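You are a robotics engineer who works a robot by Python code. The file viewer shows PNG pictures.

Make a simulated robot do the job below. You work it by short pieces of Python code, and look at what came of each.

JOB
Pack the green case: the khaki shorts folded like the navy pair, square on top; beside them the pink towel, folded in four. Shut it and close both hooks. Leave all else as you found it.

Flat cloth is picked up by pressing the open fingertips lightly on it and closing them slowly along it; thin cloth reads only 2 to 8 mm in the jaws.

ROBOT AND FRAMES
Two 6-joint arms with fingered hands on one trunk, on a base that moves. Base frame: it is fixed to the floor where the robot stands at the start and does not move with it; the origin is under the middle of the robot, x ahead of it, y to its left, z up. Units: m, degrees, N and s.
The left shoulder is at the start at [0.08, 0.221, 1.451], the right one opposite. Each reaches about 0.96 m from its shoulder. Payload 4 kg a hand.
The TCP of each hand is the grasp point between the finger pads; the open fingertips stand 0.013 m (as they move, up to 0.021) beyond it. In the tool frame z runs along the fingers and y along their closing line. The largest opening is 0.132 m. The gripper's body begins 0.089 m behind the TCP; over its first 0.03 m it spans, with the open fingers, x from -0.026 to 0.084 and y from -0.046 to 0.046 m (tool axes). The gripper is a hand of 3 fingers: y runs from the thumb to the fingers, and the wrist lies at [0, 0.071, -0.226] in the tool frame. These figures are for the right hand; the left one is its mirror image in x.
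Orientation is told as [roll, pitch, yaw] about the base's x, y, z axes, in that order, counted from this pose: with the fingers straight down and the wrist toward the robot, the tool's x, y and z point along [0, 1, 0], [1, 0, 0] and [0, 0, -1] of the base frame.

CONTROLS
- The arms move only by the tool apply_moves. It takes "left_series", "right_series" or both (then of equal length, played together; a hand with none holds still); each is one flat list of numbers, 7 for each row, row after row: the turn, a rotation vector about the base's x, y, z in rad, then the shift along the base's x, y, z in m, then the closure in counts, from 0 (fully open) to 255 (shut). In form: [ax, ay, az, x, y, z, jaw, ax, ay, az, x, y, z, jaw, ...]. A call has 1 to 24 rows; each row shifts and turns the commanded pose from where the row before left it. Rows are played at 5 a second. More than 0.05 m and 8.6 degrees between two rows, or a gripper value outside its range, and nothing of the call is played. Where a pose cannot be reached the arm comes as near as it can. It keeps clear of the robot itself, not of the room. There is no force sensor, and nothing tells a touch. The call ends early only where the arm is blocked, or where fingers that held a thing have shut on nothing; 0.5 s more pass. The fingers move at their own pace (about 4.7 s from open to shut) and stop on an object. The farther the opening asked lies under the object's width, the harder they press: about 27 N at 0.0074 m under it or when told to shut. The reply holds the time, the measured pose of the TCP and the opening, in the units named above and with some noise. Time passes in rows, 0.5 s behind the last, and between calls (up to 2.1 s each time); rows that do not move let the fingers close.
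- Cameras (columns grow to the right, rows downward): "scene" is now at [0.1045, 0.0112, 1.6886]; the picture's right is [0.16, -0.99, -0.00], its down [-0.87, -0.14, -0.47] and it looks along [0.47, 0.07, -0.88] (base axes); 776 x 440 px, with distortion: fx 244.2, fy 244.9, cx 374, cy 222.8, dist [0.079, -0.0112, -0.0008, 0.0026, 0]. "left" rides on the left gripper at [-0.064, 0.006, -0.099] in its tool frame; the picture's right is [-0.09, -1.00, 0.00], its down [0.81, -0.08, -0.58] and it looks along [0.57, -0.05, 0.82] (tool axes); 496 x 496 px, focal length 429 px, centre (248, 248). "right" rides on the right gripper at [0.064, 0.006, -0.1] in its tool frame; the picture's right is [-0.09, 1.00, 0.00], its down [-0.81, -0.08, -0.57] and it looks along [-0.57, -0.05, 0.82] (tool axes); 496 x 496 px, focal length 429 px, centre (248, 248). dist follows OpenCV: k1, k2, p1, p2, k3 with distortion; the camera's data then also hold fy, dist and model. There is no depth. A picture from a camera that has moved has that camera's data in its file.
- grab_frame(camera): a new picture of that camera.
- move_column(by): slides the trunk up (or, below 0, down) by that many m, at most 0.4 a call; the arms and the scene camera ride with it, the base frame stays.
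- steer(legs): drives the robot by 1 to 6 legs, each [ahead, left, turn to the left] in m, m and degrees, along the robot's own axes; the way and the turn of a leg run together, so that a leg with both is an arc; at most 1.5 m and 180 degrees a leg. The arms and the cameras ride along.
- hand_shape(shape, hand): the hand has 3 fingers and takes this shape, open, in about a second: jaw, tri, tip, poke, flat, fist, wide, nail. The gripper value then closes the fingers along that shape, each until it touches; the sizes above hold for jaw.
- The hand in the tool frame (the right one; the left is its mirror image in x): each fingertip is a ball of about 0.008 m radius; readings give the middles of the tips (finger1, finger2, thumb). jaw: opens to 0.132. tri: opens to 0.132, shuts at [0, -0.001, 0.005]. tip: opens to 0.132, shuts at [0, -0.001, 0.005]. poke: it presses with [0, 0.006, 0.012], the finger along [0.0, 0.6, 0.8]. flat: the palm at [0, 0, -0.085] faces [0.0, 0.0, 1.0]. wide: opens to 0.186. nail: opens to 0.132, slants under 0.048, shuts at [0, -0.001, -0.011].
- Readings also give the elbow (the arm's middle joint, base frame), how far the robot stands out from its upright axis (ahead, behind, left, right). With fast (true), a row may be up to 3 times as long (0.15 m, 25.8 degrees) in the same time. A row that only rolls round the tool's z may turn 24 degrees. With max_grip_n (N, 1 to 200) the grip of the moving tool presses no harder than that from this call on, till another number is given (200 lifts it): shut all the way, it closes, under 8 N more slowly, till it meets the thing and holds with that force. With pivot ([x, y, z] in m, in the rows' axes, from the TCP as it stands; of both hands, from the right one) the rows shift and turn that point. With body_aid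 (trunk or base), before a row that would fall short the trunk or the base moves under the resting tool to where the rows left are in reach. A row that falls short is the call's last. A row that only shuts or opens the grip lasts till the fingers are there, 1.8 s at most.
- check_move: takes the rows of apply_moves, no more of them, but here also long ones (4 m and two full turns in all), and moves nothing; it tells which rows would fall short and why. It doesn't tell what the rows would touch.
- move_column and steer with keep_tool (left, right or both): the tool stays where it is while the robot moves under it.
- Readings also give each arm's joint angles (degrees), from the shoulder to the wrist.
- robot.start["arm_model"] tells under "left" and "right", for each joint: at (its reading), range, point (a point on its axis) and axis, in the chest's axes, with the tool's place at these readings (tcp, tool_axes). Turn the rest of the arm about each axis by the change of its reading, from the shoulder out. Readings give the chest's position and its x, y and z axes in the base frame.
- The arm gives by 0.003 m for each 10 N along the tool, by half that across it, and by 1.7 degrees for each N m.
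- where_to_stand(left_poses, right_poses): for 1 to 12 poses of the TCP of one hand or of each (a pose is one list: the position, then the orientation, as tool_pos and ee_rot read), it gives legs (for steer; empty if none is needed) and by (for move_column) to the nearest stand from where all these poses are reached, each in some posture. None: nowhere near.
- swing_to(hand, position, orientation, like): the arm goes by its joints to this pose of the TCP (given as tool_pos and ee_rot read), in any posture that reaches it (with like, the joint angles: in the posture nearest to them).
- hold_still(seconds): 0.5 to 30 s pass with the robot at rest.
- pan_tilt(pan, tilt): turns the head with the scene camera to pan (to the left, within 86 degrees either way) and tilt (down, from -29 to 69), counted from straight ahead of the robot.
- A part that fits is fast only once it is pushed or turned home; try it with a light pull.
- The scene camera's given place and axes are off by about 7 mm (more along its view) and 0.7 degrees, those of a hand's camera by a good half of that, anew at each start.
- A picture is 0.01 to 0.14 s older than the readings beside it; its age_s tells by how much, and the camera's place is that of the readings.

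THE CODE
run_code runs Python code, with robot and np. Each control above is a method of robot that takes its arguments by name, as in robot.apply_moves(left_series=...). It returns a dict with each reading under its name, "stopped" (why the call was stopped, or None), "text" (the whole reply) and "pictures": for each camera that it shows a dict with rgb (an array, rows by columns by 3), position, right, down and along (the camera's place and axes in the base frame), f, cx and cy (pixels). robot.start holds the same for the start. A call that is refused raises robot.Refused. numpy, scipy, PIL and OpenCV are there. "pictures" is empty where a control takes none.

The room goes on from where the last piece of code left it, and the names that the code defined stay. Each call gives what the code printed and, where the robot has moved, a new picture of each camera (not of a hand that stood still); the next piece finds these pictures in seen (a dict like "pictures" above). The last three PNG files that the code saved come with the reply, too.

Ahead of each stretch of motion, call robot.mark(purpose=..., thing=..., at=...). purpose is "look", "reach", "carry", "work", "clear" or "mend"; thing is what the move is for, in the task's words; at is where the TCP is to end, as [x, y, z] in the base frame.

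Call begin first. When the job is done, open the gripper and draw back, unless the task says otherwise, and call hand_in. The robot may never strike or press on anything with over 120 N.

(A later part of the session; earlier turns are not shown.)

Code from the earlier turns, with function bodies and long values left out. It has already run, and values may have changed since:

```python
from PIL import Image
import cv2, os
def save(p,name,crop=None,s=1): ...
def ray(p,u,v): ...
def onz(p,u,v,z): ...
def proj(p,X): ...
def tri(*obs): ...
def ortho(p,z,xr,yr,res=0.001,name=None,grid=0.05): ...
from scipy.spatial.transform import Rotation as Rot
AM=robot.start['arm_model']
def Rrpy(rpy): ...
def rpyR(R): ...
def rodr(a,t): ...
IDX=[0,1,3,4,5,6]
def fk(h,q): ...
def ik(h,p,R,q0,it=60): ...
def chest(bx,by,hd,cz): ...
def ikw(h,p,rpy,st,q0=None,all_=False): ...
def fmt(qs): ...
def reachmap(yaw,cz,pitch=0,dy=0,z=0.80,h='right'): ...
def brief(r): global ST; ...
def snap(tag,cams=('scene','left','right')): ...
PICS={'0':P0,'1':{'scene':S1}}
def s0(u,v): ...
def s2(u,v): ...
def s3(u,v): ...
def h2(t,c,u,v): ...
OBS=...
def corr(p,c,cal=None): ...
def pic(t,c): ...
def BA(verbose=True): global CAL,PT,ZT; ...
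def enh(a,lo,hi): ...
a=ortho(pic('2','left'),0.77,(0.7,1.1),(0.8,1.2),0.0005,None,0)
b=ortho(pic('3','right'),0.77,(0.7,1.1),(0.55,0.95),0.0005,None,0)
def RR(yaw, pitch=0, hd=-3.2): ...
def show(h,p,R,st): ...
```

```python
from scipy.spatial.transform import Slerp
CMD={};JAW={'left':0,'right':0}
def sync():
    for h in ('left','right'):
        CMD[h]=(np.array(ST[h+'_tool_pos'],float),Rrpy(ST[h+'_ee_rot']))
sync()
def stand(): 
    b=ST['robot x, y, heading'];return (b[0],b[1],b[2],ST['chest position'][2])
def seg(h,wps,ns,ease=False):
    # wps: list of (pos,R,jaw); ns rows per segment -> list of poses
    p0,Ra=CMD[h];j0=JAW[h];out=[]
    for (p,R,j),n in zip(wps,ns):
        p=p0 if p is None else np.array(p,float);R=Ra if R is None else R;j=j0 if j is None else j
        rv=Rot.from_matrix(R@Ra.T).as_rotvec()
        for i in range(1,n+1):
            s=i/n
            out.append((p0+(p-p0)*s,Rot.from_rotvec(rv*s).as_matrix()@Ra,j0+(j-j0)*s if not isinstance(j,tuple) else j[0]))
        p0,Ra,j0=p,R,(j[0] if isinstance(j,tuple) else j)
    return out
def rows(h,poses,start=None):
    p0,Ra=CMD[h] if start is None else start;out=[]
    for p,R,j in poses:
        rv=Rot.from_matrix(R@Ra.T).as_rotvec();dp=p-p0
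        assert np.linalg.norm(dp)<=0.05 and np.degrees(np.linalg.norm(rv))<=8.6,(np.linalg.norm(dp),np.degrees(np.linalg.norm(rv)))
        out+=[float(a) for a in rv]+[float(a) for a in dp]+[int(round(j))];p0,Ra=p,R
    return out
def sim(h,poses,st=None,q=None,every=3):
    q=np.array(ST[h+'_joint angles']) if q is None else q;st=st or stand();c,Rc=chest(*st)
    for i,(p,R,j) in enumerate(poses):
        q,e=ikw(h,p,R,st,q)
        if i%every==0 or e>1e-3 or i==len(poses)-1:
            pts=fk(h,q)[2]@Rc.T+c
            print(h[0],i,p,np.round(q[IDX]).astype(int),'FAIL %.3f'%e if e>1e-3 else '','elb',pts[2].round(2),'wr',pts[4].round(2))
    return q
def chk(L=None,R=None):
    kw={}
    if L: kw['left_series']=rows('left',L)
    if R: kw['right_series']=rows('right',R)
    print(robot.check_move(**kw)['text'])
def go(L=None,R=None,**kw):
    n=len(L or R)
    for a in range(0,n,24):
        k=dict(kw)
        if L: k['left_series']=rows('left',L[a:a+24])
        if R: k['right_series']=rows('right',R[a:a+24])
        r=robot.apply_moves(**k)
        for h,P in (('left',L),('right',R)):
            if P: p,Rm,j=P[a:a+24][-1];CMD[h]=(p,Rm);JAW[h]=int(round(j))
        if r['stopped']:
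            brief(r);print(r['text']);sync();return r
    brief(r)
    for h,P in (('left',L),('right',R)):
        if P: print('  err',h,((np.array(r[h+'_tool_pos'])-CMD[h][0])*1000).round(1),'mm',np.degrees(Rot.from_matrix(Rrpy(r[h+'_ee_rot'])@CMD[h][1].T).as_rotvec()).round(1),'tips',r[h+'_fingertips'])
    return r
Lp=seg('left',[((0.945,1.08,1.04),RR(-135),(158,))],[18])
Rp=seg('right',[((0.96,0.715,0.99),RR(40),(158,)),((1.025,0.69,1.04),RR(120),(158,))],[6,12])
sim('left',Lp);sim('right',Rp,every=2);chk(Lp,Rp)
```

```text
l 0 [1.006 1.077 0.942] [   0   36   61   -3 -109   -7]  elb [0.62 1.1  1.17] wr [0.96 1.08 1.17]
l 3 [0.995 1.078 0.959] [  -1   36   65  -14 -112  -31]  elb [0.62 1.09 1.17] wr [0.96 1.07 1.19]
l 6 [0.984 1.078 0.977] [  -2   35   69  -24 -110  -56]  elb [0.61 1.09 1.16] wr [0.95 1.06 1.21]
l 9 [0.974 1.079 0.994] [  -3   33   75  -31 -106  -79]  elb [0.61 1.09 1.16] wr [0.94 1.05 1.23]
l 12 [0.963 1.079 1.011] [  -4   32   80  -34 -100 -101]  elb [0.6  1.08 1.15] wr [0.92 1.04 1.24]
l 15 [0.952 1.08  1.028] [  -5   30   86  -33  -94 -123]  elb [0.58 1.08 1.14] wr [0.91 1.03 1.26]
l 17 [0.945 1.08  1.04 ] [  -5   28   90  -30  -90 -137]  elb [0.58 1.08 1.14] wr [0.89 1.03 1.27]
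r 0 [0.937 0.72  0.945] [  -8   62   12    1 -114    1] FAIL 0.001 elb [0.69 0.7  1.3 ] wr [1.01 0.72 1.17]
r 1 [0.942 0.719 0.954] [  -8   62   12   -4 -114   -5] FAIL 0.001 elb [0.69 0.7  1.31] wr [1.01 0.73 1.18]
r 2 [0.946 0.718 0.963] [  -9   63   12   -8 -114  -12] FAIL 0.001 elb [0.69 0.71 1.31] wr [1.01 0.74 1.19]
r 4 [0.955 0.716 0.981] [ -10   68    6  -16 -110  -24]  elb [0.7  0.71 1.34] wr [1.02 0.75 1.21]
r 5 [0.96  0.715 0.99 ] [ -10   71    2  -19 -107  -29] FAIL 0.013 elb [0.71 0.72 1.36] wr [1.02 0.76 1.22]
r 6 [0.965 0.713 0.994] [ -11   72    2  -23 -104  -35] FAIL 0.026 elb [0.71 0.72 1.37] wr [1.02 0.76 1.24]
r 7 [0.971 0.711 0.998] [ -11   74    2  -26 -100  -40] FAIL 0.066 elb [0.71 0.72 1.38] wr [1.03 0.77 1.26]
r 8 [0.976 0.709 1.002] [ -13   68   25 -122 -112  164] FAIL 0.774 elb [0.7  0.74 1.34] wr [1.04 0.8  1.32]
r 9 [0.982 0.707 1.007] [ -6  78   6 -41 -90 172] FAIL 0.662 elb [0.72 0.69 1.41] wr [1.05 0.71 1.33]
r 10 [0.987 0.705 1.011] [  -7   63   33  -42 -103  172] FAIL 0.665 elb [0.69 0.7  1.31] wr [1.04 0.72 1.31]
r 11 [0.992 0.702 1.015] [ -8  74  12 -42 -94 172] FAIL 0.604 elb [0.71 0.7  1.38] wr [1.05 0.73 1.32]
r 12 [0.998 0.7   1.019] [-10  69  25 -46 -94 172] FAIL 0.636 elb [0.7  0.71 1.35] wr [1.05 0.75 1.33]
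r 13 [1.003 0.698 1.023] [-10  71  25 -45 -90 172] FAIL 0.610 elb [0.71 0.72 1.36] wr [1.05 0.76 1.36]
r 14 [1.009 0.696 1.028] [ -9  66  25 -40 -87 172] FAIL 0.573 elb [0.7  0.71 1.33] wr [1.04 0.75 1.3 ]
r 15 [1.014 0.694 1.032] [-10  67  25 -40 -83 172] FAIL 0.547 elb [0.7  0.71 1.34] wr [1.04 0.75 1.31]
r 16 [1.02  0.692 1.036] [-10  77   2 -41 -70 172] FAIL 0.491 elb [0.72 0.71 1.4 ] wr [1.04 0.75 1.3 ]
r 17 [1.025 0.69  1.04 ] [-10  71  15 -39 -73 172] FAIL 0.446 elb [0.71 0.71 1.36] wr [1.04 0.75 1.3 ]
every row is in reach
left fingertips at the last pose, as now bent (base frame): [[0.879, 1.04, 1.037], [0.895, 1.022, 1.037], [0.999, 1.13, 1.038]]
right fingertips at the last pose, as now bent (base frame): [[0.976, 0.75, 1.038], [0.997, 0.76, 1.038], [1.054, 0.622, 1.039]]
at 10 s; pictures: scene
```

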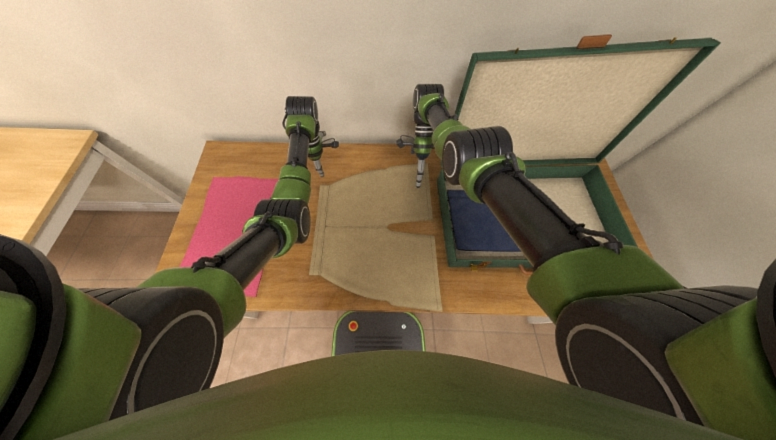

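```python
def ik(h,p,R,q0,it=150):
    m=AM[h];q=np.array(q0,float);lo=np.array([r[0] for r in m['range']]);hi=np.array([r[1] for r in m['range']])
    for k in range(it):
        P,Q,pts,axs=fk(h,q)
        e=np.r_[p-P,0.3*Rot.from_matrix(R@Q.T).as_rotvec()];ne=np.linalg.norm(e)
        if ne<2e-4:break
        J=np.r_[np.cross(axs,P-pts).T,0.3*axs.T]
        dq=J.T@np.linalg.solve(J@J.T+(2e-5+0.05*ne)*np.eye(6),e)
        dq*=min(1,0.3/np.abs(dq).max())
        q[IDX]+=np.degrees(dq);q=np.clip(q,lo,hi)
    return q,ne
Rp=seg('right',[((0.965,0.715,0.985),RR(55,-18),(158,)),((1.025,0.69,1.04),RR(120),(158,))],[8,10])
q=sim('right',Rp,every=2)
ok=all(ikw('right',p,R,stand(),[-8,50,0,30,-20,-90,-60])[1]<1e-3 for p,R,j in Rp)
print(ok)
if ok:
    robot.mark(purpose='reach',thing='khaki shorts',at=[1.025,0.69,0.86])
    go(Lp,Rp)
    d=snap('4')
    r=robot.move_column(by=-0.18);brief(r);sync()
    d=snap('5')
```

```text
r 0 [0.936 0.721 0.942] [  -8   55   25    0 -115    2] FAIL 0.024 elb [0.67 0.7  1.26] wr [1.   0.73 1.17]
r 1 [0.941 0.72  0.948] [  -9   52   33   -6 -115   -5] FAIL 0.039 elb [0.66 0.71 1.25] wr [1.   0.74 1.18]
r 2 [0.945 0.719 0.954] [ -10   49   39  -11 -115  -12] FAIL 0.046 elb [0.65 0.71 1.23] wr [0.99 0.75 1.19]
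r 3 [0.949 0.718 0.96 ] [ -11   47   45  -16 -115  -19] FAIL 0.046 elb [0.64 0.71 1.22] wr [0.98 0.76 1.19]
r 4 [0.953 0.717 0.966] [ -12   44   51  -21 -115  -26] FAIL 0.040 elb [0.63 0.71 1.21] wr [0.97 0.77 1.2 ]
r 5 [0.957 0.717 0.973] [ -12   42   56  -25 -115  -34] FAIL 0.029 elb [0.62 0.72 1.2 ] wr [0.96 0.77 1.2 ]
r 6 [0.961 0.716 0.979] [ -13   40   60  -29 -115  -40] FAIL 0.013 elb [0.61 0.72 1.19] wr [0.95 0.77 1.21]
r 8 [0.971 0.712 0.99 ] [ -13   39   63  -34 -112  -54]  elb [0.61 0.72 1.18] wr [0.94 0.77 1.22]
r 10 [0.983 0.708 1.002] [ -12   41   61  -37 -107  -68]  elb [0.62 0.71 1.19] wr [0.95 0.77 1.23]
r 12 [0.995 0.702 1.012] [ -12   44   58  -39 -101  -81]  elb [0.63 0.71 1.2 ] wr [0.97 0.76 1.24]
r 14 [1.007 0.698 1.024] [-11  46  56 -39 -95 -94]  elb [0.64 0.71 1.22] wr [0.98 0.76 1.25]
r 16 [1.019 0.692 1.034] [ -11   49   53  -38  -89 -106]  elb [0.65 0.71 1.23] wr [0.99 0.76 1.26]
r 17 [1.025 0.69  1.04 ] [ -10   50   51  -37  -86 -112]  elb [0.65 0.71 1.24] wr [0.99 0.75 1.27]
False
at 10 s; pictures: none, as the robot has not moved
```

```python
def fkw(h,q,st=None):
    c,Rc=chest(*(st or stand()));P,Q,pts,_=fk(h,q);return Rc@P+c,Rc@Q
def jseg(h,p,R,jaw,n,qg=None,seed=None,q0=None,start=None):
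    q0=np.array(ST[h+'_joint angles']) if q0 is None else q0
    ps,Rs=CMD[h] if start is None else start
    qg,e=ikw(h,p,R,stand(),q0 if seed is None else seed);assert e<1e-3,(e,qg)
    P0_,Q0=fkw(h,q0);dp=ps-P0_;dr=Rot.from_matrix(Rs@Q0.T).as_rotvec();out=[]
    for i in range(1,n+1):
        s=i/n;P,Q=fkw(h,q0+(qg-q0)*s)
        u,_,vt=np.linalg.svd(Rot.from_rotvec(dr*(1-s)).as_matrix()@Q)
        out.append((P+dp*(1-s),u@vt,jaw))
    out[-1]=(np.array(p,float),R,jaw)
    return out
Rp=jseg('right',(1.025,0.69,1.04),RR(120),158,18,seed=[-10,50,0,51,-37,-86,-112])
for p,R,j in Rp[::2]: print(p,rpyR(R).round(0))
sim('right',Rp);chk(Lp,Rp)
```

```text
[0.947 0.725 0.937] [ 2. -3.  3.]
[0.971 0.732 0.944] [ 4. -9. 15.]
[0.991 0.739 0.953] [  4. -15.  28.]
[1.005 0.743 0.964] [  3. -18.  42.]
[1.014 0.744 0.975] [ -0. -20.  57.]
[1.02  0.74  0.987] [ -3. -18.  72.]
[1.023 0.732 1.   ] [ -5. -15.  86.]
[1.024 0.719 1.014] [ -5. -10.  99.]
[1.025 0.701 1.03 ] [ -2.  -3. 111.]
r 0 [0.947 0.725 0.937] [  -7   59   16    3 -112    1]  elb [0.68 0.7  1.29] wr [1.   0.72 1.17]
r 3 [0.982 0.736 0.948] [  -8   58   23   -4 -108  -19]  elb [0.68 0.7  1.28] wr [1.01 0.73 1.18]
r 6 [1.005 0.743 0.964] [  -8   56   29  -11 -103  -39]  elb [0.67 0.7  1.27] wr [1.01 0.73 1.2 ]
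r 9 [1.018 0.743 0.981] [ -9  54  35 -19 -99 -59]  elb [0.67 0.7  1.26] wr [1.01 0.74 1.22]
r 12 [1.023 0.732 1.   ] [ -9  53  41 -26 -94 -79]  elb [0.66 0.71 1.25] wr [1.   0.74 1.24]
r 15 [1.024 0.71  1.022] [-10  51  47 -33 -89 -99]  elb [0.66 0.71 1.24] wr [1.   0.75 1.25]
r 17 [1.025 0.69  1.04 ] [ -10   50   51  -37  -86 -112]  elb [0.65 0.71 1.24] wr [0.99 0.75 1.27]
every row is in reach
left fingertips at the last pose, as now bent (base frame): [[0.879, 1.04, 1.037], [0.895, 1.022, 1.037], [0.999, 1.13, 1.038]]
right fingertips at the last pose, as now bent (base frame): [[0.976, 0.75, 1.038], [0.998, 0.761, 1.038], [1.054, 0.622, 1.039]]
at 10 s; pictures: scene
```

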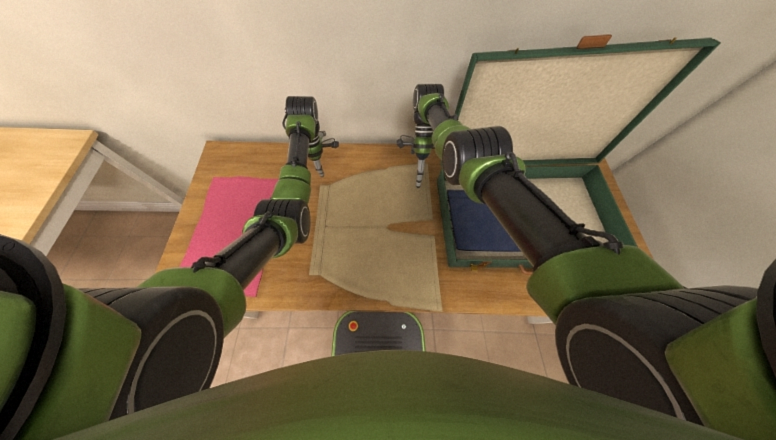

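```python
robot.mark(purpose='reach',thing='khaki shorts',at=[1.025,0.69,0.86])
r=go(Lp,Rp)
d=snap('4')
if not r['stopped']:
    r=robot.move_column(by=-0.18);brief(r);sync()
    d=snap('5')
```

```text
t 15.3 stopped None base [0.2726, 0.8971, -3.2] chest [0.2756, 0.8936, 1.4513]
  left [0.943, 1.0806, 1.0426] [0.0, 0.1, -138.3] w 0.05 q [-5.4, 28.3, 0.0, 90.4, -29.6, -90.2, -137.7]
  right [1.0206, 0.6896, 1.0432] [-0.1, 0.0, 116.8] w 0.05 q [-10.4, 49.1, 0.0, 53.3, -37.4, -87.3, -112.7]
  err left [-2.   0.6  2.6] mm [ 0.1 -0.1 -0.1] tips [[-0.0117, 0.0326, 0.0051], [0.0122, 0.0328, 0.0053], [0.0007, -0.0337, 0.0042]]
  err right [-4.4 -0.4  3.2] mm [ 0.  -0.1  0. ] tips [[0.0127, 0.0332, 0.005], [-0.0118, 0.0331, 0.0044], [0.0002, -0.0343, 0.0043]]
t 18.0 stopped None base [0.2726, 0.8971, -3.2] chest [0.2754, 0.8936, 1.2715]
  left [0.9428, 1.0802, 0.8637] [0.0, 0.0, -138.2] w 0.05 q [-5.4, 28.4, 0.0, 90.5, -29.6, -90.3, -137.7]
  right [1.0201, 0.6895, 0.8634] [0.0, 0.0, 116.8] w 0.05 q [-10.3, 49.1, 0.0, 53.4, -37.3, -87.4, -112.7]
at 18 s; pictures: scene, right, left
```

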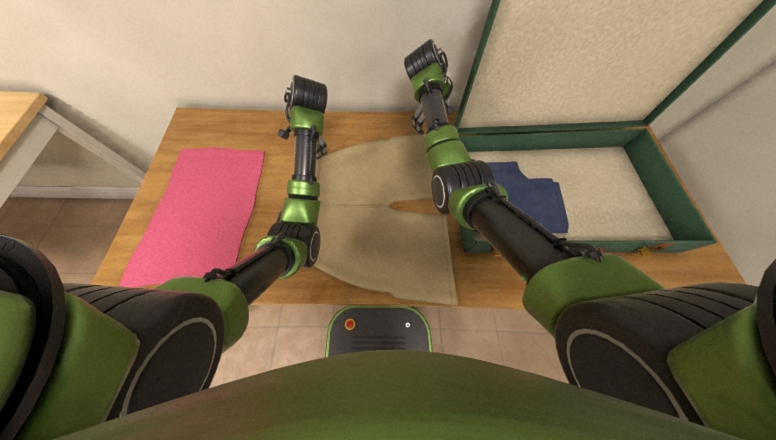

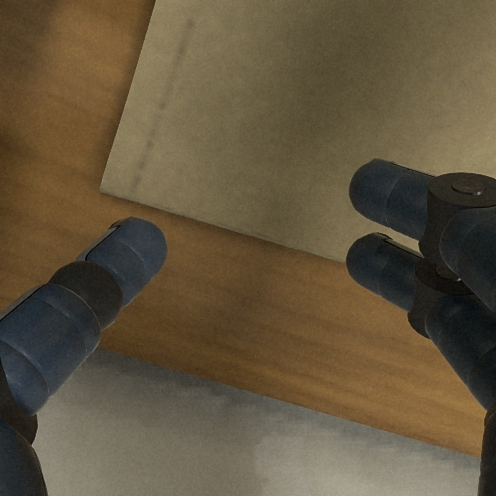

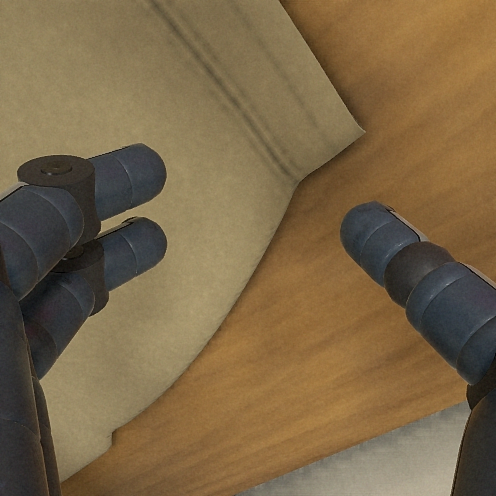

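```python
def pair(t,name,s=1.6):
    ims=[Image.fromarray(PICS[t][c]['rgb']).resize((int(496*s),)*2,Image.LANCZOS) for c in ('left','right')]
    Image.fromarray(np.hstack([np.array(i) for i in ims])).save(name)
pair('4','a.png')
def zoom(t,c,pts,half=20,s=8):
    out=[]
    for u,v in pts:
        u0,v0=int(round(u))-half,int(round(v))-half
        im=np.array(Image.fromarray(PICS[t][c]['rgb']).crop((u0,v0,u0+2*half,v0+2*half)).resize((2*half*s,)*2,Image.BICUBIC))
        cv2.drawMarker(im,(int((u-u0)*s),int((v-v0)*s)),(0,255,255),cv2.MARKER_CROSS,12,1)
        cv2.putText(im,'%s %s %.1f %.1f'%(t,c,u,v),(3,14),0,0.45,(255,255,255),1)
        out.append(im)
    return out
ims=[]
for t in '45':
    ims+=zoom(t,'right',proj(pic(t,'right'),PT['hemFO']))+zoom(t,'left',proj(pic(t,'left'),PT['wF']))
Image.fromarray(np.hstack(ims)).save('b.png')
```

```text
at 18 s; pictures: a.png, b.png
```

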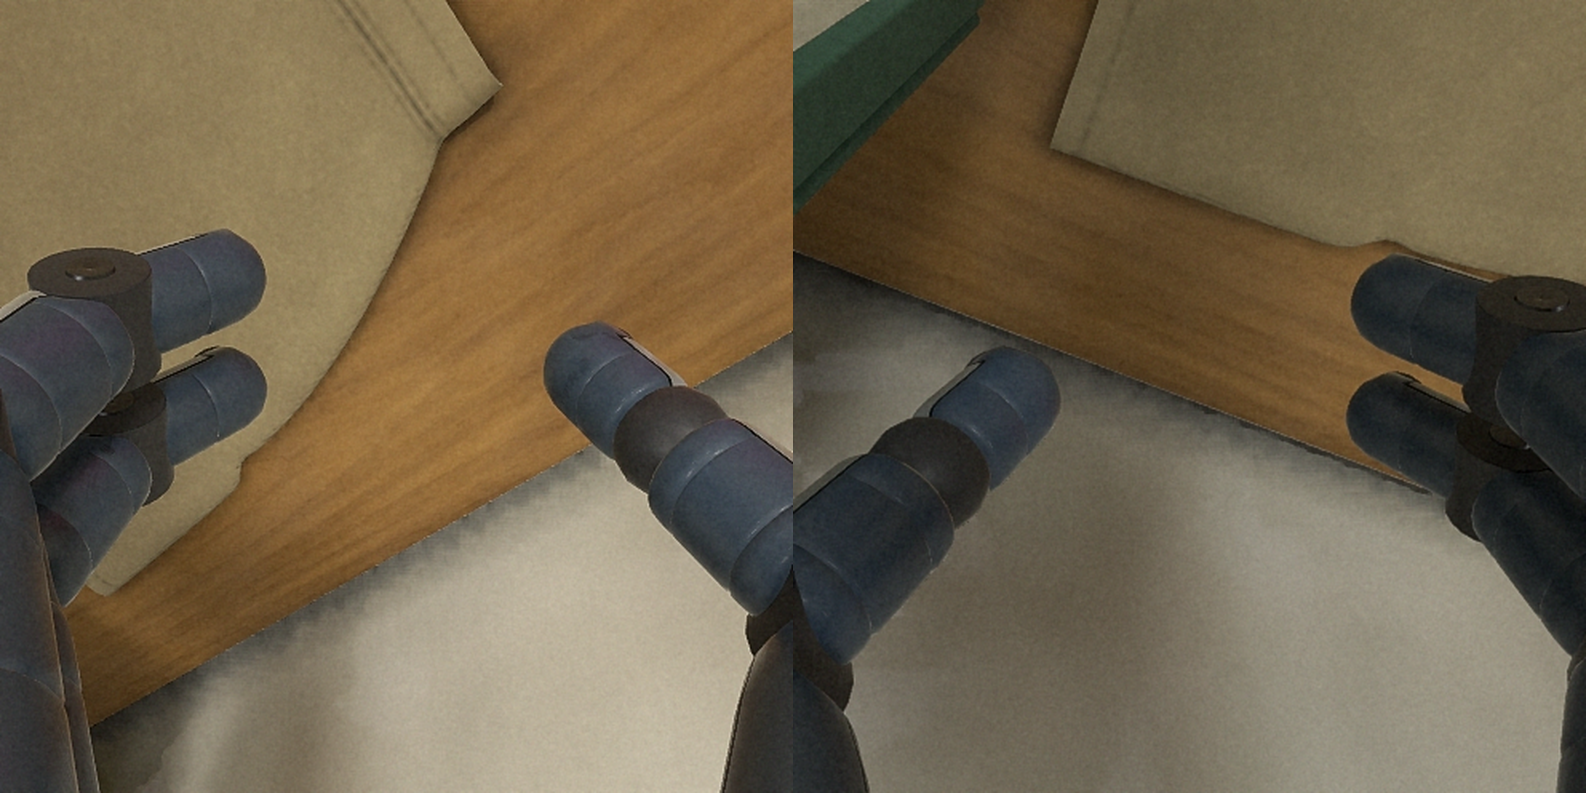

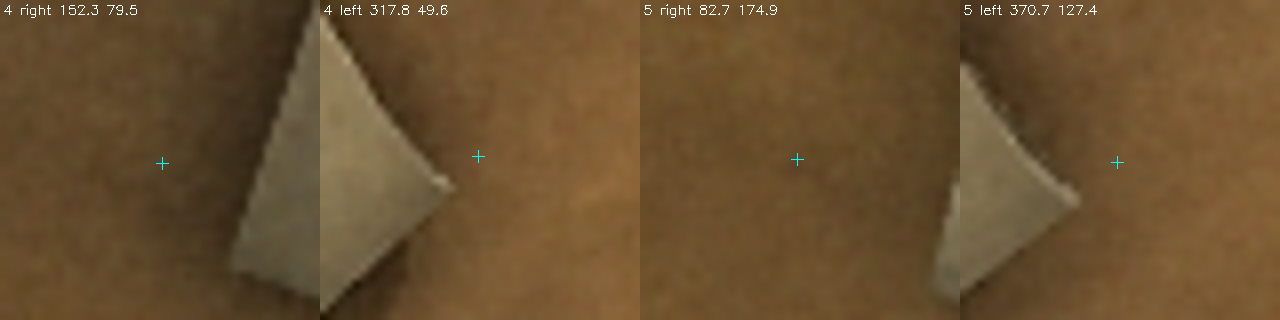

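```python
OBS['hemFO']+=[('4','right',160.8,92.8),('5','right',99.6,190.5),('4','left',106/1.6,597/1.6)]
OBS['wF']+=[('4','left',314.6,53.6),('5','left',365.9,132.2)]
OBS['kink']=[('4','left',240/1.6,486/1.6),('5','left',111,446),('4','right',(1345-793)/1.6,247/1.6),s2(745,365)][:3]
del OBS['kink']
BA(False)
print(PT['hemFO'],PT['wF'])
ST5=ST
def tipsW(r,h): return np.array(r[h+'_tool_pos'])+np.array(r[h+'_fingertips'])@Rrpy(r[h+'_ee_rot']).T
ims=[]
for h in ('left','right'):
    p=pic('5',h);T=tipsW(ST5,h);uv=proj(p,T);row=[]
    for t,(u,v) in zip(T,uv):
        im=zoom('5',h,[(u,v)],45,5)[0]
        rad=0.008/np.linalg.norm(t-p['position'])*429.3
        cv2.circle(im,(int((u-round(u)+45)*5),int((v-round(v)+45)*5)),int(rad*5),(0,255,255),1)
        row.append(np.clip(im*1.5,0,255).astype(np.uint8))
    ims.append(np.hstack(row))
Image.fromarray(np.vstack(ims)).save('a.png')
```

```text
ZT 0.7629514097740161 +- 0.0027285629039667534 cost 49.891378303463384
scene [-0.191 -0.549 -0.135] [-11.22   -1.052   7.839]
left [-0.029  0.202 -0.23 ] [-1.503 -0.384 -0.933]
right [ 0.644 -0.1   -0.09 ] [-1.96  -2.007  3.306]
[1.077 0.63  0.768] [0.982 1.114 0.773]
at 18 s; pictures: a.png
```

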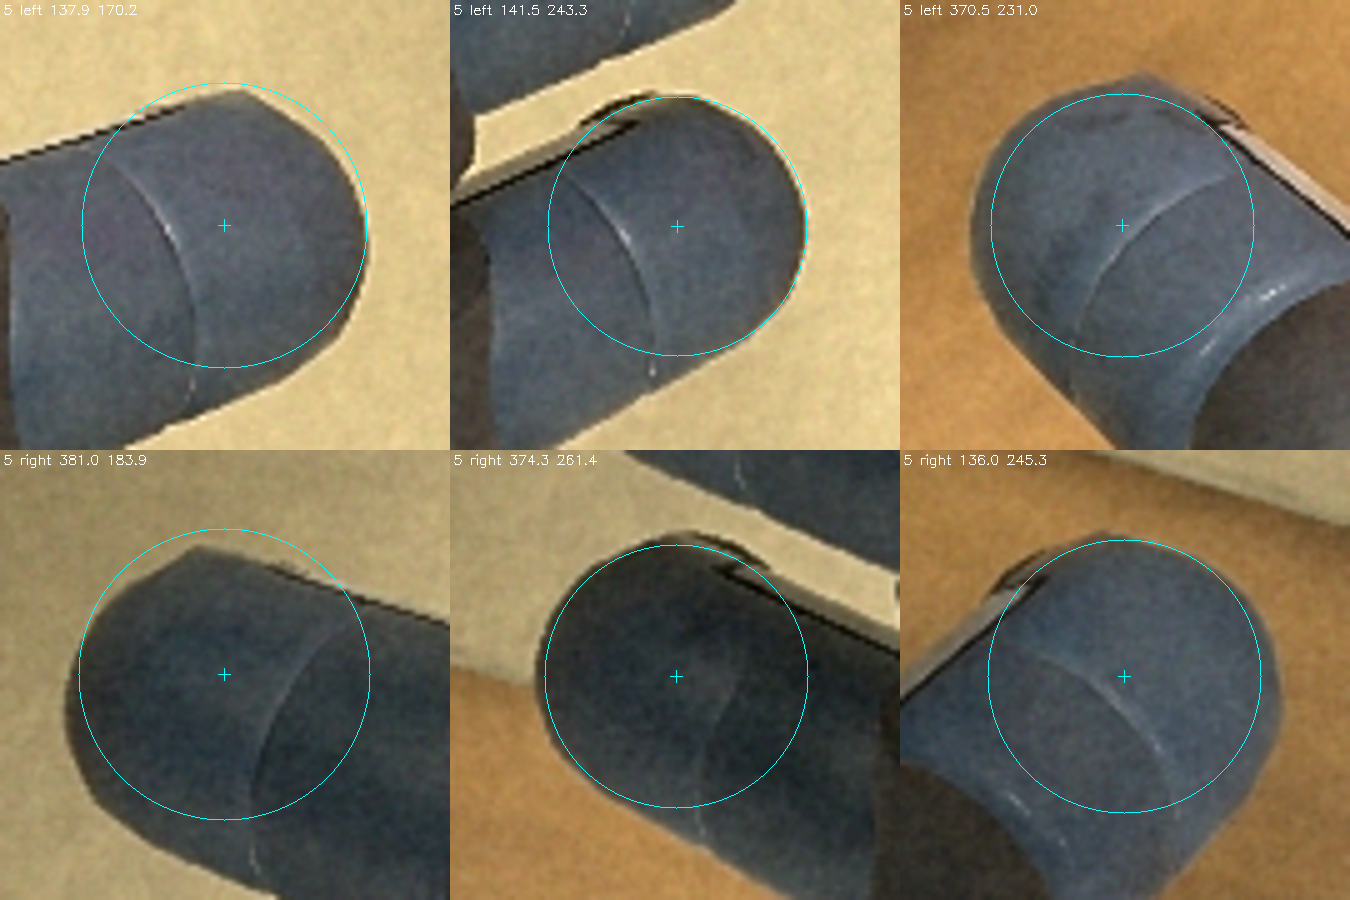

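```python
def hp(im,s1=1,s2=12):
    g=im.astype(np.float32).mean(2);return cv2.GaussianBlur(g,(0,0),s1)-cv2.GaussianBlur(g,(0,0),s2)
def wood(im):
    f=cv2.GaussianBlur(im,(0,0),2).astype(np.float32)+1
    m=((f[...,0]/f[...,1]>1.28)&(f[...,1]/f[...,2]>1.4)&(f[...,0]>60)).astype(np.uint8)
    return cv2.erode(m,np.ones((25,25),np.uint8),borderValue=0)>0
def sweep(A,B,xr,yr,zs):
    out=[]
    for z in zs:
        a=ortho(A,z,xr,yr,0.0007,None,0);b=ortho(B,z,xr,yr,0.0007,None,0)
        m=wood(a)&wood(b);x=hp(a,1,5);y=hp(b,1,5)
        best=(-1,)
        for dx in range(-3,4):
            for dy in range(-3,4):
                c=np.corrcoef(x[m],np.roll(y,(dx,dy),(0,1))[m])[0,1]
                if c>best[0]:best=(round(c,3),dx,dy)
        out.append((round(z,4),round(np.corrcoef(x[m],y[m])[0,1],3),best,int(m.sum())))
    return out
zs=np.arange(0.756,0.776,0.002)
for o in sweep(pic('4','left'),pic('5','left'),(0.9,1.22),(0.85,1.25),zs): print(o)
print()
for o in sweep(pic('4','right'),pic('5','right'),(1.0,1.2),(0.55,0.9),zs): print(o)
print()
for o in sweep(pic('3','left'),pic('5','left'),(0.9,1.22),(0.85,1.25),zs): print(o)
```

```text
(np.float64(0.756), np.float64(0.06), (np.float64(0.432), 3, -1), 64664)
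(np.float64(0.758), np.float64(0.261), (np.float64(0.5), 3, 0), 64375)
(np.float64(0.76), np.float64(0.466), (np.float64(0.528), 1, 1), 64056)
(np.float64(0.762), np.float64(0.466), (np.float64(0.519), 0, 2), 63342)
(np.float64(0.764), np.float64(0.285), (np.float64(0.502), -2, 3), 62521)
(np.float64(0.766), np.float64(0.109), (np.float64(0.454), -3, 3), 61738)
(np.float64(0.768), np.float64(-0.006), (np.float64(0.306), -3, 3), 60995)
(np.float64(0.77), np.float64(-0.075), (np.float64(0.152), -3, 3), 60171)
(np.float64(0.772), np.float64(-0.1), (np.float64(0.037), -3, 3), 59193)
(np.float64(0.774), np.float64(-0.097), (np.float64(-0.031), -3, -1), 58212)
(np.float64(0.776), np.float64(-0.087), (np.float64(-0.051), -3, -2), 57166)

(np.float64(0.756), np.float64(0.06), (np.float64(0.4), 3, 3), 36404)
(np.float64(0.758), np.float64(0.202), (np.float64(0.477), 3, 2), 37076)
(np.float64(0.76), np.float64(0.369), (np.float64(0.488), 2, 1), 37036)
(np.float64(0.762), np.float64(0.485), (np.float64(0.489), 0, 1), 36643)
(np.float64(0.764), np.float64(0.474), (np.float64(0.498), -1, 0), 36603)
(np.float64(0.766), np.float64(0.338), (np.float64(0.495), -2, -1), 35690)
(np.float64(0.768), np.float64(0.155), (np.float64(0.469), -3, -1), 34569)
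(np.float64(0.77), np.float64(-0.005), (np.float64(0.365), -3, -2), 33499)
(np.float64(0.772), np.float64(-0.114), (np.float64(0.223), -3, 3), 32994)
(np.float64(0.774), np.float64(-0.187), (np.float64(0.082), -3, 3), 32024)
(np.float64(0.776), np.float64(-0.222), (np.float64(-0.045), -3, 3), 31063)

(np.float64(0.756), np.float64(0.424), (np.float64(0.573), 2, -2), 15164)
(np.float64(0.758), np.float64(0.566), (np.float64(0.569), 0, -1), 15171)
(np.float64(0.76), np.float64(0.547), (np.float64(0.582), -1, 1), 15161)
(np.float64(0.762), np.float64(0.364), (np.float64(0.586), -2, 2), 15160)
(np.float64(0.764), np.float64(0.17), (np.float64(0.579), -3, 3), 15103)
(np.float64(0.766), np.float64(0.035), (np.float64(0.455), -3, 3), 15113)
(np.float64(0.768), np.float64(-0.054), (np.float64(0.255), -3, 3), 15059)
(np.float64(0.77), np.float64(-0.104), (np.float64(0.104), -3, 3), 14938)
(np.float64(0.772), np.float64(-0.153), (np.float64(-0.005), -3, 3), 14778)
(np.float64(0.774), np.float64(-0.187), (np.float64(-0.088), -3, 3), 14664)
(np.float64(0.776), np.float64(-0.193), (np.float64(-0.115), 3, -3), 14486)
at 18 s; pictures: none, as the robot has not moved
```

```python
pL=np.array([0.943,1.079,0.779]);pR=np.array([1.0445,0.6746,0.779])
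up=lambda p,dz: np.array(p)+[0,0,dz]
Lp=seg('left',[(up(pL,0.015),None,None),(pL,None,None)],[4,3])
Rp=seg('right',[(up(pR,0.015),None,None),(pR,None,None)],[4,3])
sim('right',Rp)
robot.mark(purpose='reach',thing='khaki shorts',at=list(pR))
r=go(Lp,Rp);d=snap('6')
```

```text
r 0 [1.026 0.686 0.846] [ -10   50   49  -37  -84 -111]  elb [0.65 0.71 1.06] wr [0.99 0.75 1.07]
r 3 [1.044 0.675 0.794] [  -9   58   24  -39  -71 -102]  elb [0.68 0.7  1.1 ] wr [1.01 0.74 1.02]
r 6 [1.044 0.675 0.779] [ -9  63  12 -41 -65 -96] FAIL 0.001 elb [0.69 0.71 1.13] wr [1.01 0.74 1.  ]
t 19.9 stopped None base [0.2726, 0.8971, -3.2] chest [0.2752, 0.8935, 1.2718]
  left [0.9426, 1.0788, 0.7827] [0.0, 0.1, -138.3] w 0.05 q [-5.5, 24.8, 0.0, 82.1, -30.2, -80.0, -131.6]
  right [1.0447, 0.6753, 0.7882] [0.0, -0.1, 116.8] w 0.05 q [-8.9, 64.9, 0.0, 9.1, -41.7, -64.4, -95.3]
  err left [-0.4 -0.2  3.7] mm [ 0.1 -0.1 -0.1] tips [[-0.0117, 0.0326, 0.0051], [0.0122, 0.0328, 0.0053], [0.0007, -0.0337, 0.0042]]
  err right [0.2 0.7 9.2] mm [0.1 0.  0. ] tips [[0.0127, 0.0332, 0.005], [-0.0118, 0.0331, 0.0044], [0.0002, -0.0343, 0.0043]]
at 20 s; pictures: scene, right, left
```

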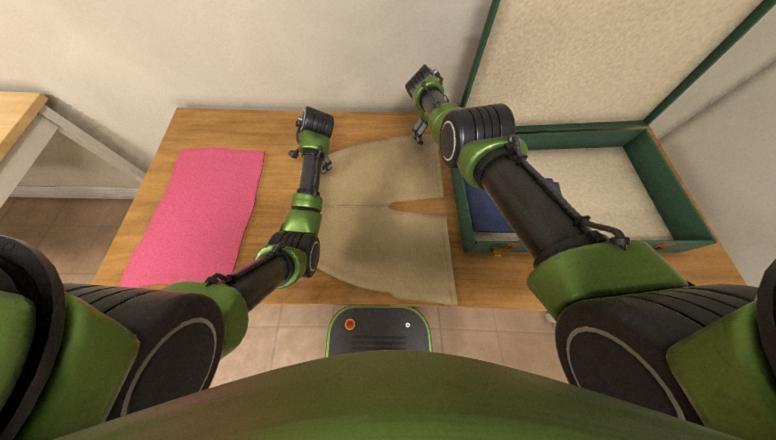

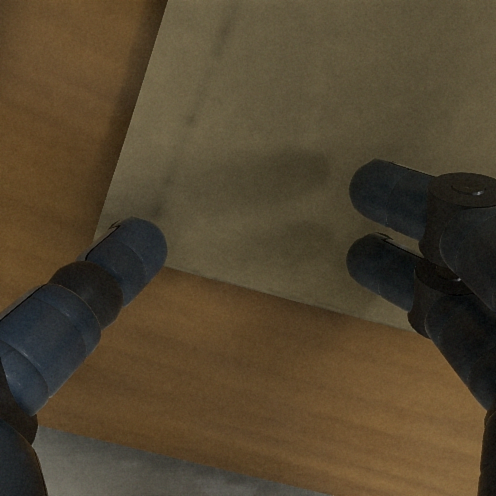

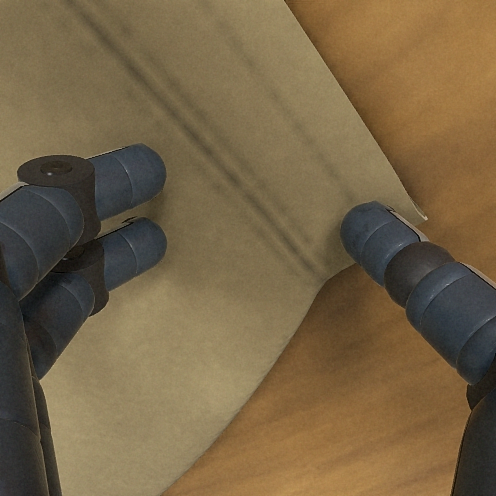

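```python
g=robot.grab_frame(camera='left');print(g['text']);print(g.keys())
print(r['text'])
for h in ('left','right'):
    print(fkw(h,np.array(r[h+'_joint angles']))[0], PICS['6'][h]['position'], g['pictures'].get(h,{}).get('position'))
```

```text
taken
dict_keys(['stopped', 'text', 'taken', 'pictures'])
time: 19.9
left_tool_pos: [0.9426, 1.0788, 0.7827]
left_ee_rot: [0.0, 0.1, -138.3]
left_width: 0.05
left_shape: jaw
left_fingertips: [[-0.0117, 0.0326, 0.0051], [0.0122, 0.0328, 0.0053], [0.0007, -0.0337, 0.0042]]
left_joint angles: [-5.5, 24.8, 0.0, 82.1, -30.2, -80.0, -131.6]
left_elbow: [0.551, 1.082, 0.947]
right_tool_pos: [1.0447, 0.6753, 0.7882]
right_ee_rot: [0.0, -0.1, 116.8]
right_width: 0.05
right_shape: jaw
right_fingertips: [[0.0127, 0.0332, 0.005], [-0.0118, 0.0331, 0.0044], [0.0002, -0.0343, 0.0043]]
right_joint angles: [-8.9, 64.9, 0.0, 9.1, -41.7, -64.4, -95.3]
right_elbow: [0.693, 0.706, 1.147]
right hand out of reach, approached as far as the arm can: row 6 (row 6: the arm is stretched; short by 0.006 m and 0.0 degrees)
left joints allow a turn about the tool's z of: [30.0, -70.0]
right joints allow a turn about the tool's z of: [0.0, 0.0]
trunk travel left (down, up): [-0.524, 0.316]
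robot x, y, heading: [0.2726, 0.8971, -3.2]
stands out: [0.83, 0.29, 0.3, 0.3]
chest position: [0.2752, 0.8935, 1.2718]
chest axes: [[0.9986, -0.0518, -0.0038], [0.0518, 0.9987, -0.0002], [0.0038, 0.0, 1.0]]
head pan, tilt: [0.0, 65.0]
[0.946 1.08  0.782] [0.896 1.121 0.883] [0.896 1.121 0.883]
[1.046 0.676 0.788] [0.984 0.651 0.888] None
at 20 s; pictures: none, as the robot has not moved
```

```python
KEYS=('time','left_','right_','trunk travel','robot x','stands out','chest ','head pan','left joints allow','right joints allow')
def extra(r): return [l for l in r['text'].split('\n') if l.strip() and not l.startswith(KEYS)]
def go(L=None,R=None,**kw):
    n=len(L or R)
    for a in range(0,n,24):
        k=dict(kw)
        if L: k['left_series']=rows('left',L[a:a+24])
        if R: k['right_series']=rows('right',R[a:a+24])
        r=robot.apply_moves(**k)
        for h,P in (('left',L),('right',R)):
            if P: p,Rm,j=P[a:a+24][-1];CMD[h]=(p,Rm);JAW[h]=int(round(j))
        ex=extra(r)
        if ex: print('!!',ex)
        if r['stopped'] or any('reach' in l or 'short' in l for l in ex):
            brief(r);sync();r['bad']=True;return r
    brief(r);r['bad']=False
    for h,P in (('left',L),('right',R)):
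        if P: print('  err',h,((np.array(r[h+'_tool_pos'])-CMD[h][0])*1000).round(1),'mm',np.degrees(Rot.from_matrix(Rrpy(r[h+'_ee_rot'])@CMD[h][1].T).as_rotvec()).round(1),'tips',r[h+'_fingertips'])
    return r
r=robot.move_column(by=-0.035,keep_tool='both');brief(r);print(extra(r));sync()
pR=np.array([1.0405,0.672,0.779])
Lp=seg('left',[(pL,None,None)],[3])
Rp=seg('right',[(up(pR,0.005),RR(128),None),(pR,None,None)],[2,1])
sim('right',Rp,every=1);chk(Lp,Rp)
```

```text
t 21.0 stopped None base [0.2726, 0.8971, -3.2] chest [0.2751, 0.8935, 1.2605]
  left [0.9426, 1.0787, 0.7832] [0.0, 0.1, -138.3] w 0.05 q [-5.5, 25.2, 0.0, 83.5, -30.1, -81.5, -132.5]
  right [1.045, 0.6747, 0.7882] [0.0, -0.1, 116.8] w 0.05 q [-8.8, 70.1, 0.0, 0.1, -43.1, -61.5, -92.4]
['right hand out of reach, approached as far as the arm can: row 1']
r 0 [1.043 0.673 0.786] [ -9  71   2 -43 -58 -95] FAIL 0.041 elb [0.71 0.71 1.17] wr [1.02 0.74 1.03]
r 1 [1.04  0.672 0.784] [ -8  71   2 -43 -55 -98] FAIL 0.056 elb [0.71 0.7  1.17] wr [1.02 0.73 1.04]
r 2 [1.04  0.672 0.779] [ -8  71   2 -43 -55 -98] FAIL 0.052 elb [0.71 0.7  1.17] wr [1.02 0.73 1.03]
right hand would fall short: row 1 (row 1: joint 3 at its end (1 is at the shoulder); short by 0.003 m and 3.0 degrees; another posture of the arm reaches the last pose; with body_aid the robot looks for a place from which the rows are in reach)
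left fingertips at the last pose, as now bent (base frame): [[0.91, 1.066, 0.774], [0.926, 1.048, 0.774], [0.968, 1.102, 0.775]]
right fingertips at the last pose, as now bent (base frame): [[1.01, 0.692, 0.775], [1.03, 0.706, 0.775], [1.058, 0.644, 0.776]]
at 21 s; pictures: scene
```

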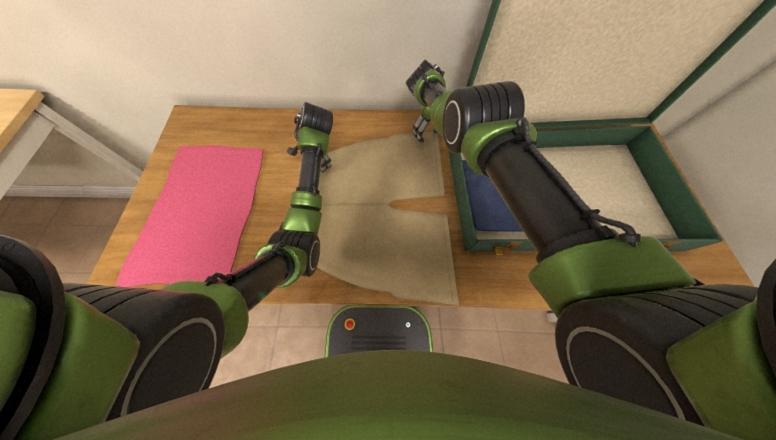

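```python
q0=np.array(ST['right_joint angles'])
tgt=np.array([1.035,0.674,0.80])
qg,e=ikw('right',tgt,RR(128),stand(),[-8,52,0,37,-36,-70,-113]);print(qg,e)
off=np.array(ST['right_tool_pos'])-fkw('right',q0)[0]
for s in np.linspace(0,1,9):
    P,Q=fkw('right',q0+(qg-q0)*s);print(round(s,2),P+off,rpyR(Q).round(1))
print(ikw('right',pR,RR(128),stand(),qg),ikw('right',up(pR,-0.005),RR(128),stand(),qg))
```

```text
[  -8.496   49.678    0.      43.608  -35.547  -74.21  -115.451] 1.2362773314374997e-05
0.0 [1.045 0.675 0.788] [ -0.2   0.1 116.5]
0.12 [1.049 0.675 0.788] [ -0.1   0.2 117.3]
0.25 [1.051 0.674 0.788] [ -0.1   0.2 118.2]
0.38 [1.052 0.674 0.789] [ -0.    0.3 119.2]
0.5 [1.051 0.674 0.79 ] [ -0.    0.3 120.2]
0.62 [1.049 0.674 0.792] [  0.    0.2 121.2]
0.75 [1.045 0.674 0.794] [  0.    0.2 122.3]
0.88 [1.04  0.674 0.796] [  0.    0.1 123.5]
1.0 [1.033 0.674 0.8  ] [  0.   -0.  124.8]
(array([  -8.278,   52.13 ,    0.   ,   35.38 ,  -36.606,  -69.411, -112.056]), np.float64(5.28750963762476e-06)) (array([  -8.278,   52.45 ,    0.   ,   33.917,  -36.869,  -68.494, -111.323]), np.float64(1.4534181218773931e-05))
at 21 s; pictures: none, as the robot has not moved
```

```python
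robot.mark(purpose='mend',thing='khaki shorts',at=list(tgt))
r=robot.swing_to(hand='right',position=[float(a) for a in tgt],orientation=[0,0,124.8],like=[float(a) for a in qg])
brief(r);print(extra(r));sync();d=snap('7')
```

```text
t 22.7 stopped None base [0.2726, 0.8971, -3.2] chest [0.2749, 0.8935, 1.2602]
  left [0.9426, 1.0787, 0.7828] [0.0, 0.1, -138.3] w 0.05 q [-5.5, 25.2, 0.0, 83.5, -30.1, -81.5, -132.5]
  right [1.0345, 0.6745, 0.7998] [0.1, 0.1, 124.7] w 0.05 q [-8.6, 50.0, 0.0, 43.0, -35.9, -74.1, -114.8]
[]
at 23 s; pictures: scene, right
```

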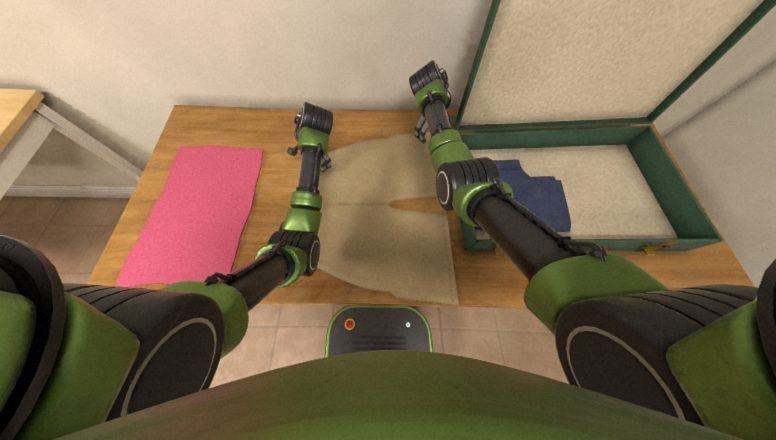

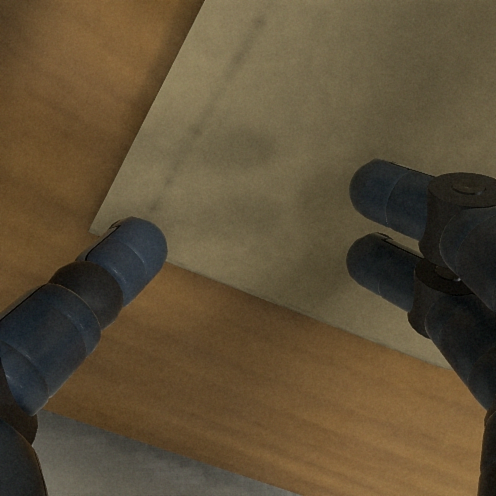

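```python
print(onz(pic('7','right'),90,231,0.767),onz(pic('7','right'),90,231,0.764))
pL=np.array([0.943,1.079,0.778]);pR=np.array([1.0405,0.673,0.778])
Lp=seg('left',[(None,None,None),(pL,None,None)],[2,2])
Rp=seg('right',[(up(pR,0.005),RR(128),None),(pR,None,None)],[2,2])
robot.mark(purpose='reach',thing='khaki shorts',at=list(pR))
r=go(Lp,Rp);d=snap('8')
```

```text
[1.077 0.631 0.767] [1.08  0.631 0.764]
t 24.0 stopped None base [0.2726, 0.8971, -3.2] chest [0.2749, 0.8935, 1.2602]
  left [0.9426, 1.0789, 0.7783] [0.0, 0.1, -138.3] w 0.05 q [-5.5, 25.1, 0.0, 82.9, -30.1, -80.9, -132.2]
  right [1.0412, 0.6726, 0.778] [0.1, 0.0, 124.7] w 0.05 q [-8.4, 53.2, 0.0, 33.1, -37.1, -68.7, -110.8]
  err left [-0.4 -0.1  0.3] mm [0. 0. 0.] tips [[-0.0117, 0.0326, 0.0051], [0.0122, 0.0328, 0.0053], [0.0007, -0.0337, 0.0042]]
  err right [ 0.7 -0.4  0. ] mm [-0.1  0.1 -0.1] tips [[0.0127, 0.0332, 0.005], [-0.0118, 0.0331, 0.0044], [0.0002, -0.0343, 0.0043]]
at 24 s; pictures: scene, right, left
```

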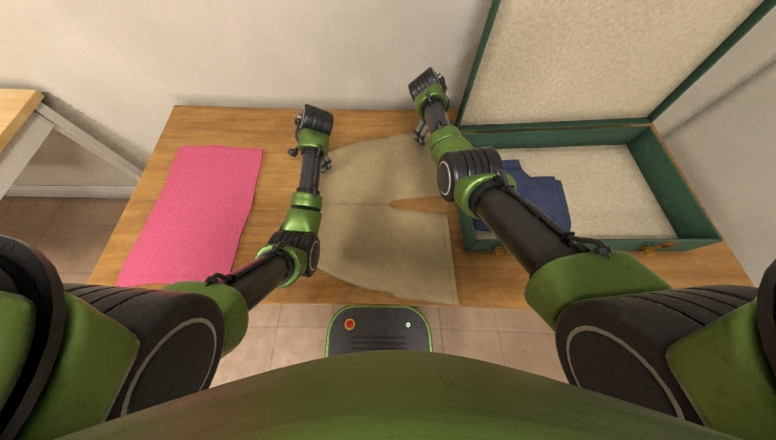

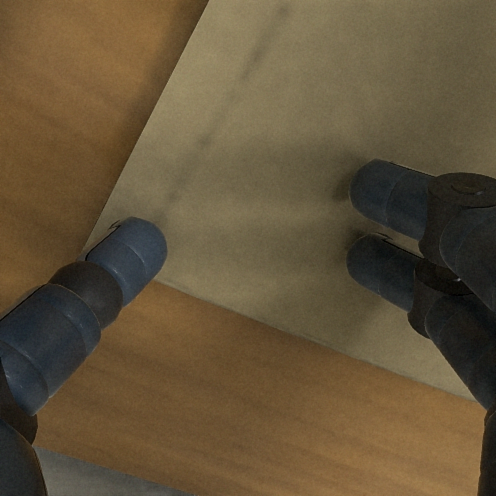

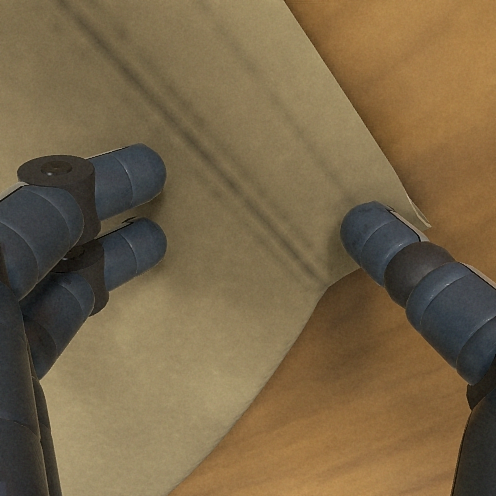

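```python
Lp=seg('left',[(up(pL,-0.003),None,None)],[1])
Rp=seg('right',[(up(pR,-0.003),None,None)],[1])
r=go(Lp,Rp);d=snap('9')
```

```text
t 24.6 stopped None base [0.2726, 0.8971, -3.2] chest [0.274, 0.8935, 1.2604]
  left [0.9424, 1.0789, 0.7766] [0.0, 0.1, -138.3] w 0.05 q [-5.5, 25.0, 0.0, 82.6, -30.1, -80.5, -132.0]
  right [1.0414, 0.6728, 0.777] [0.1, 0.0, 124.7] w 0.05 q [-8.4, 53.6, 0.0, 32.1, -37.2, -68.1, -110.5]
  err left [-0.6 -0.1  1.6] mm [0. 0. 0.] tips [[-0.0117, 0.0326, 0.0051], [0.0122, 0.0328, 0.0053], [0.0007, -0.0337, 0.0042]]
  err right [ 0.9 -0.2  2. ] mm [-0.1  0.1 -0.1] tips [[0.0127, 0.0332, 0.005], [-0.0118, 0.0331, 0.0044], [0.0002, -0.0343, 0.0043]]
at 25 s; pictures: scene
```

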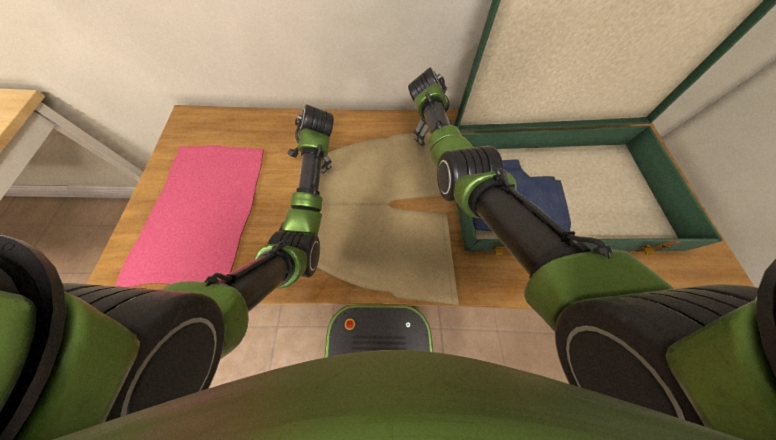

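```python
def closing(h,shift,n=10,extra_rows=2):
    p,R=CMD[h]
    return seg(h,[(p+R[:,1]*shift,None,255),(None,None,255)],[n,extra_rows])
robot.mark(purpose='work',thing='khaki shorts',at=list(CMD['right'][0]+CMD['right'][1][:,1]*0.022))
r=go(closing('left',0.022),closing('right',0.022));d=snap('10')
```

```text
t 27.4 stopped None base [0.2726, 0.8971, -3.2] chest [0.2747, 0.8936, 1.2602]
  left [0.9266, 1.0642, 0.7757] [0.0, 0.1, -138.3] w 0.0035 q [-7.4, 22.9, 0.0, 85.8, -30.9, -82.4, -131.0]
  right [1.0277, 0.6905, 0.7751] [0.1, 0.1, 124.7] w 0.0095 q [-10.0, 49.2, 0.0, 40.3, -36.9, -72.2, -111.4]
  err left [ 0.  -0.2  0.7] mm [0. 0. 0.] tips [[-0.0122, 0.0019, 0.0024], [0.0116, 0.0021, 0.0019], [-0.0004, -0.0006, -0.0019]]
  err right [-0.2 -0.6  0.1] mm [-0.1  0.  -0.1] tips [[0.012, 0.0058, 0.0023], [-0.0123, 0.0071, 0.0026], [0.0, -0.0049, -0.0008]]
at 27 s; pictures: scene, right, left
```

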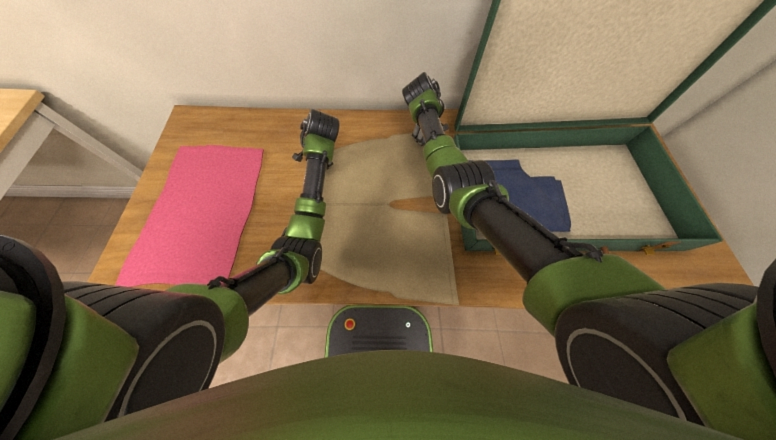

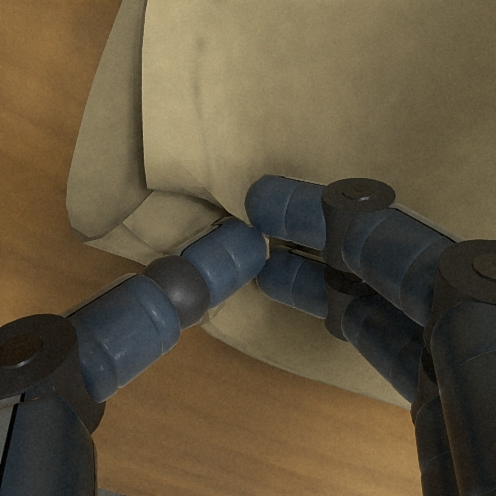

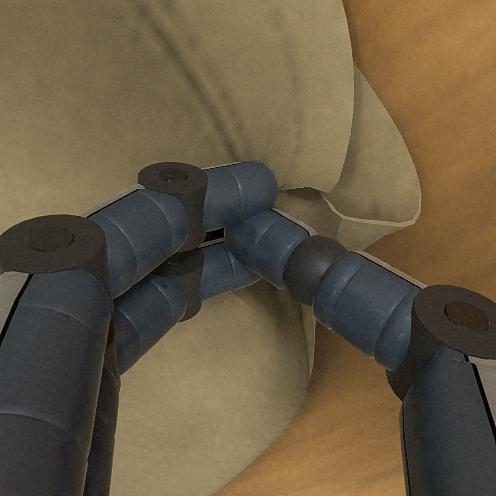

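```python
def pairz(t,name,box=(120,100,400,380),s=2.85,g=1.4):
    ims=[np.array(Image.fromarray(PICS[t][c]['rgb']).crop(box).resize((int((box[2]-box[0])*s),int((box[3]-box[1])*s)),Image.LANCZOS)) for c in ('left','right')]
    Image.fromarray(np.clip(np.hstack(ims)*g,0,255).astype(np.uint8)).save(name)
pairz('10','a.png')
save(PICS['10']['scene'],'b.png',(270,60,490,200),7)
print(r['text'])
```

```text
time: 27.4
left_tool_pos: [0.9266, 1.0642, 0.7757]
left_ee_rot: [0.0, 0.1, -138.3]
left_width: 0.0035
left_shape: jaw
left_fingertips: [[-0.0122, 0.0019, 0.0024], [0.0116, 0.0021, 0.0019], [-0.0004, -0.0006, -0.0019]]
left_joint angles: [-7.4, 22.9, 0.0, 85.8, -30.9, -82.4, -131.0]
left_elbow: [0.54, 1.077, 0.93]
right_tool_pos: [1.0277, 0.6905, 0.7751]
right_ee_rot: [0.1, 0.1, 124.7]
right_width: 0.0095
right_shape: jaw
right_fingertips: [[0.012, 0.0058, 0.0023], [-0.0123, 0.0071, 0.0026], [0.0, -0.0049, -0.0008]]
right_joint angles: [-10.0, 49.2, 0.0, 40.3, -36.9, -72.2, -111.4]
right_elbow: [0.645, 0.707, 1.044]
left joints allow a turn about the tool's z of: [40.0, -60.0]
right joints allow a turn about the tool's z of: [10.0, -50.0]
trunk travel left (down, up): [-0.513, 0.327]
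robot x, y, heading: [0.2726, 0.8971, -3.2]
stands out: [0.81, 0.29, 0.3, 0.3]
chest position: [0.2747, 0.8936, 1.2602]
chest axes: [[0.9987, -0.0518, -0.0035], [0.0518, 0.9987, -0.0002], [0.0035, 0.0, 1.0]]
head pan, tilt: [0.0, 65.0]
at 27 s; pictures: a.png, b.png
```

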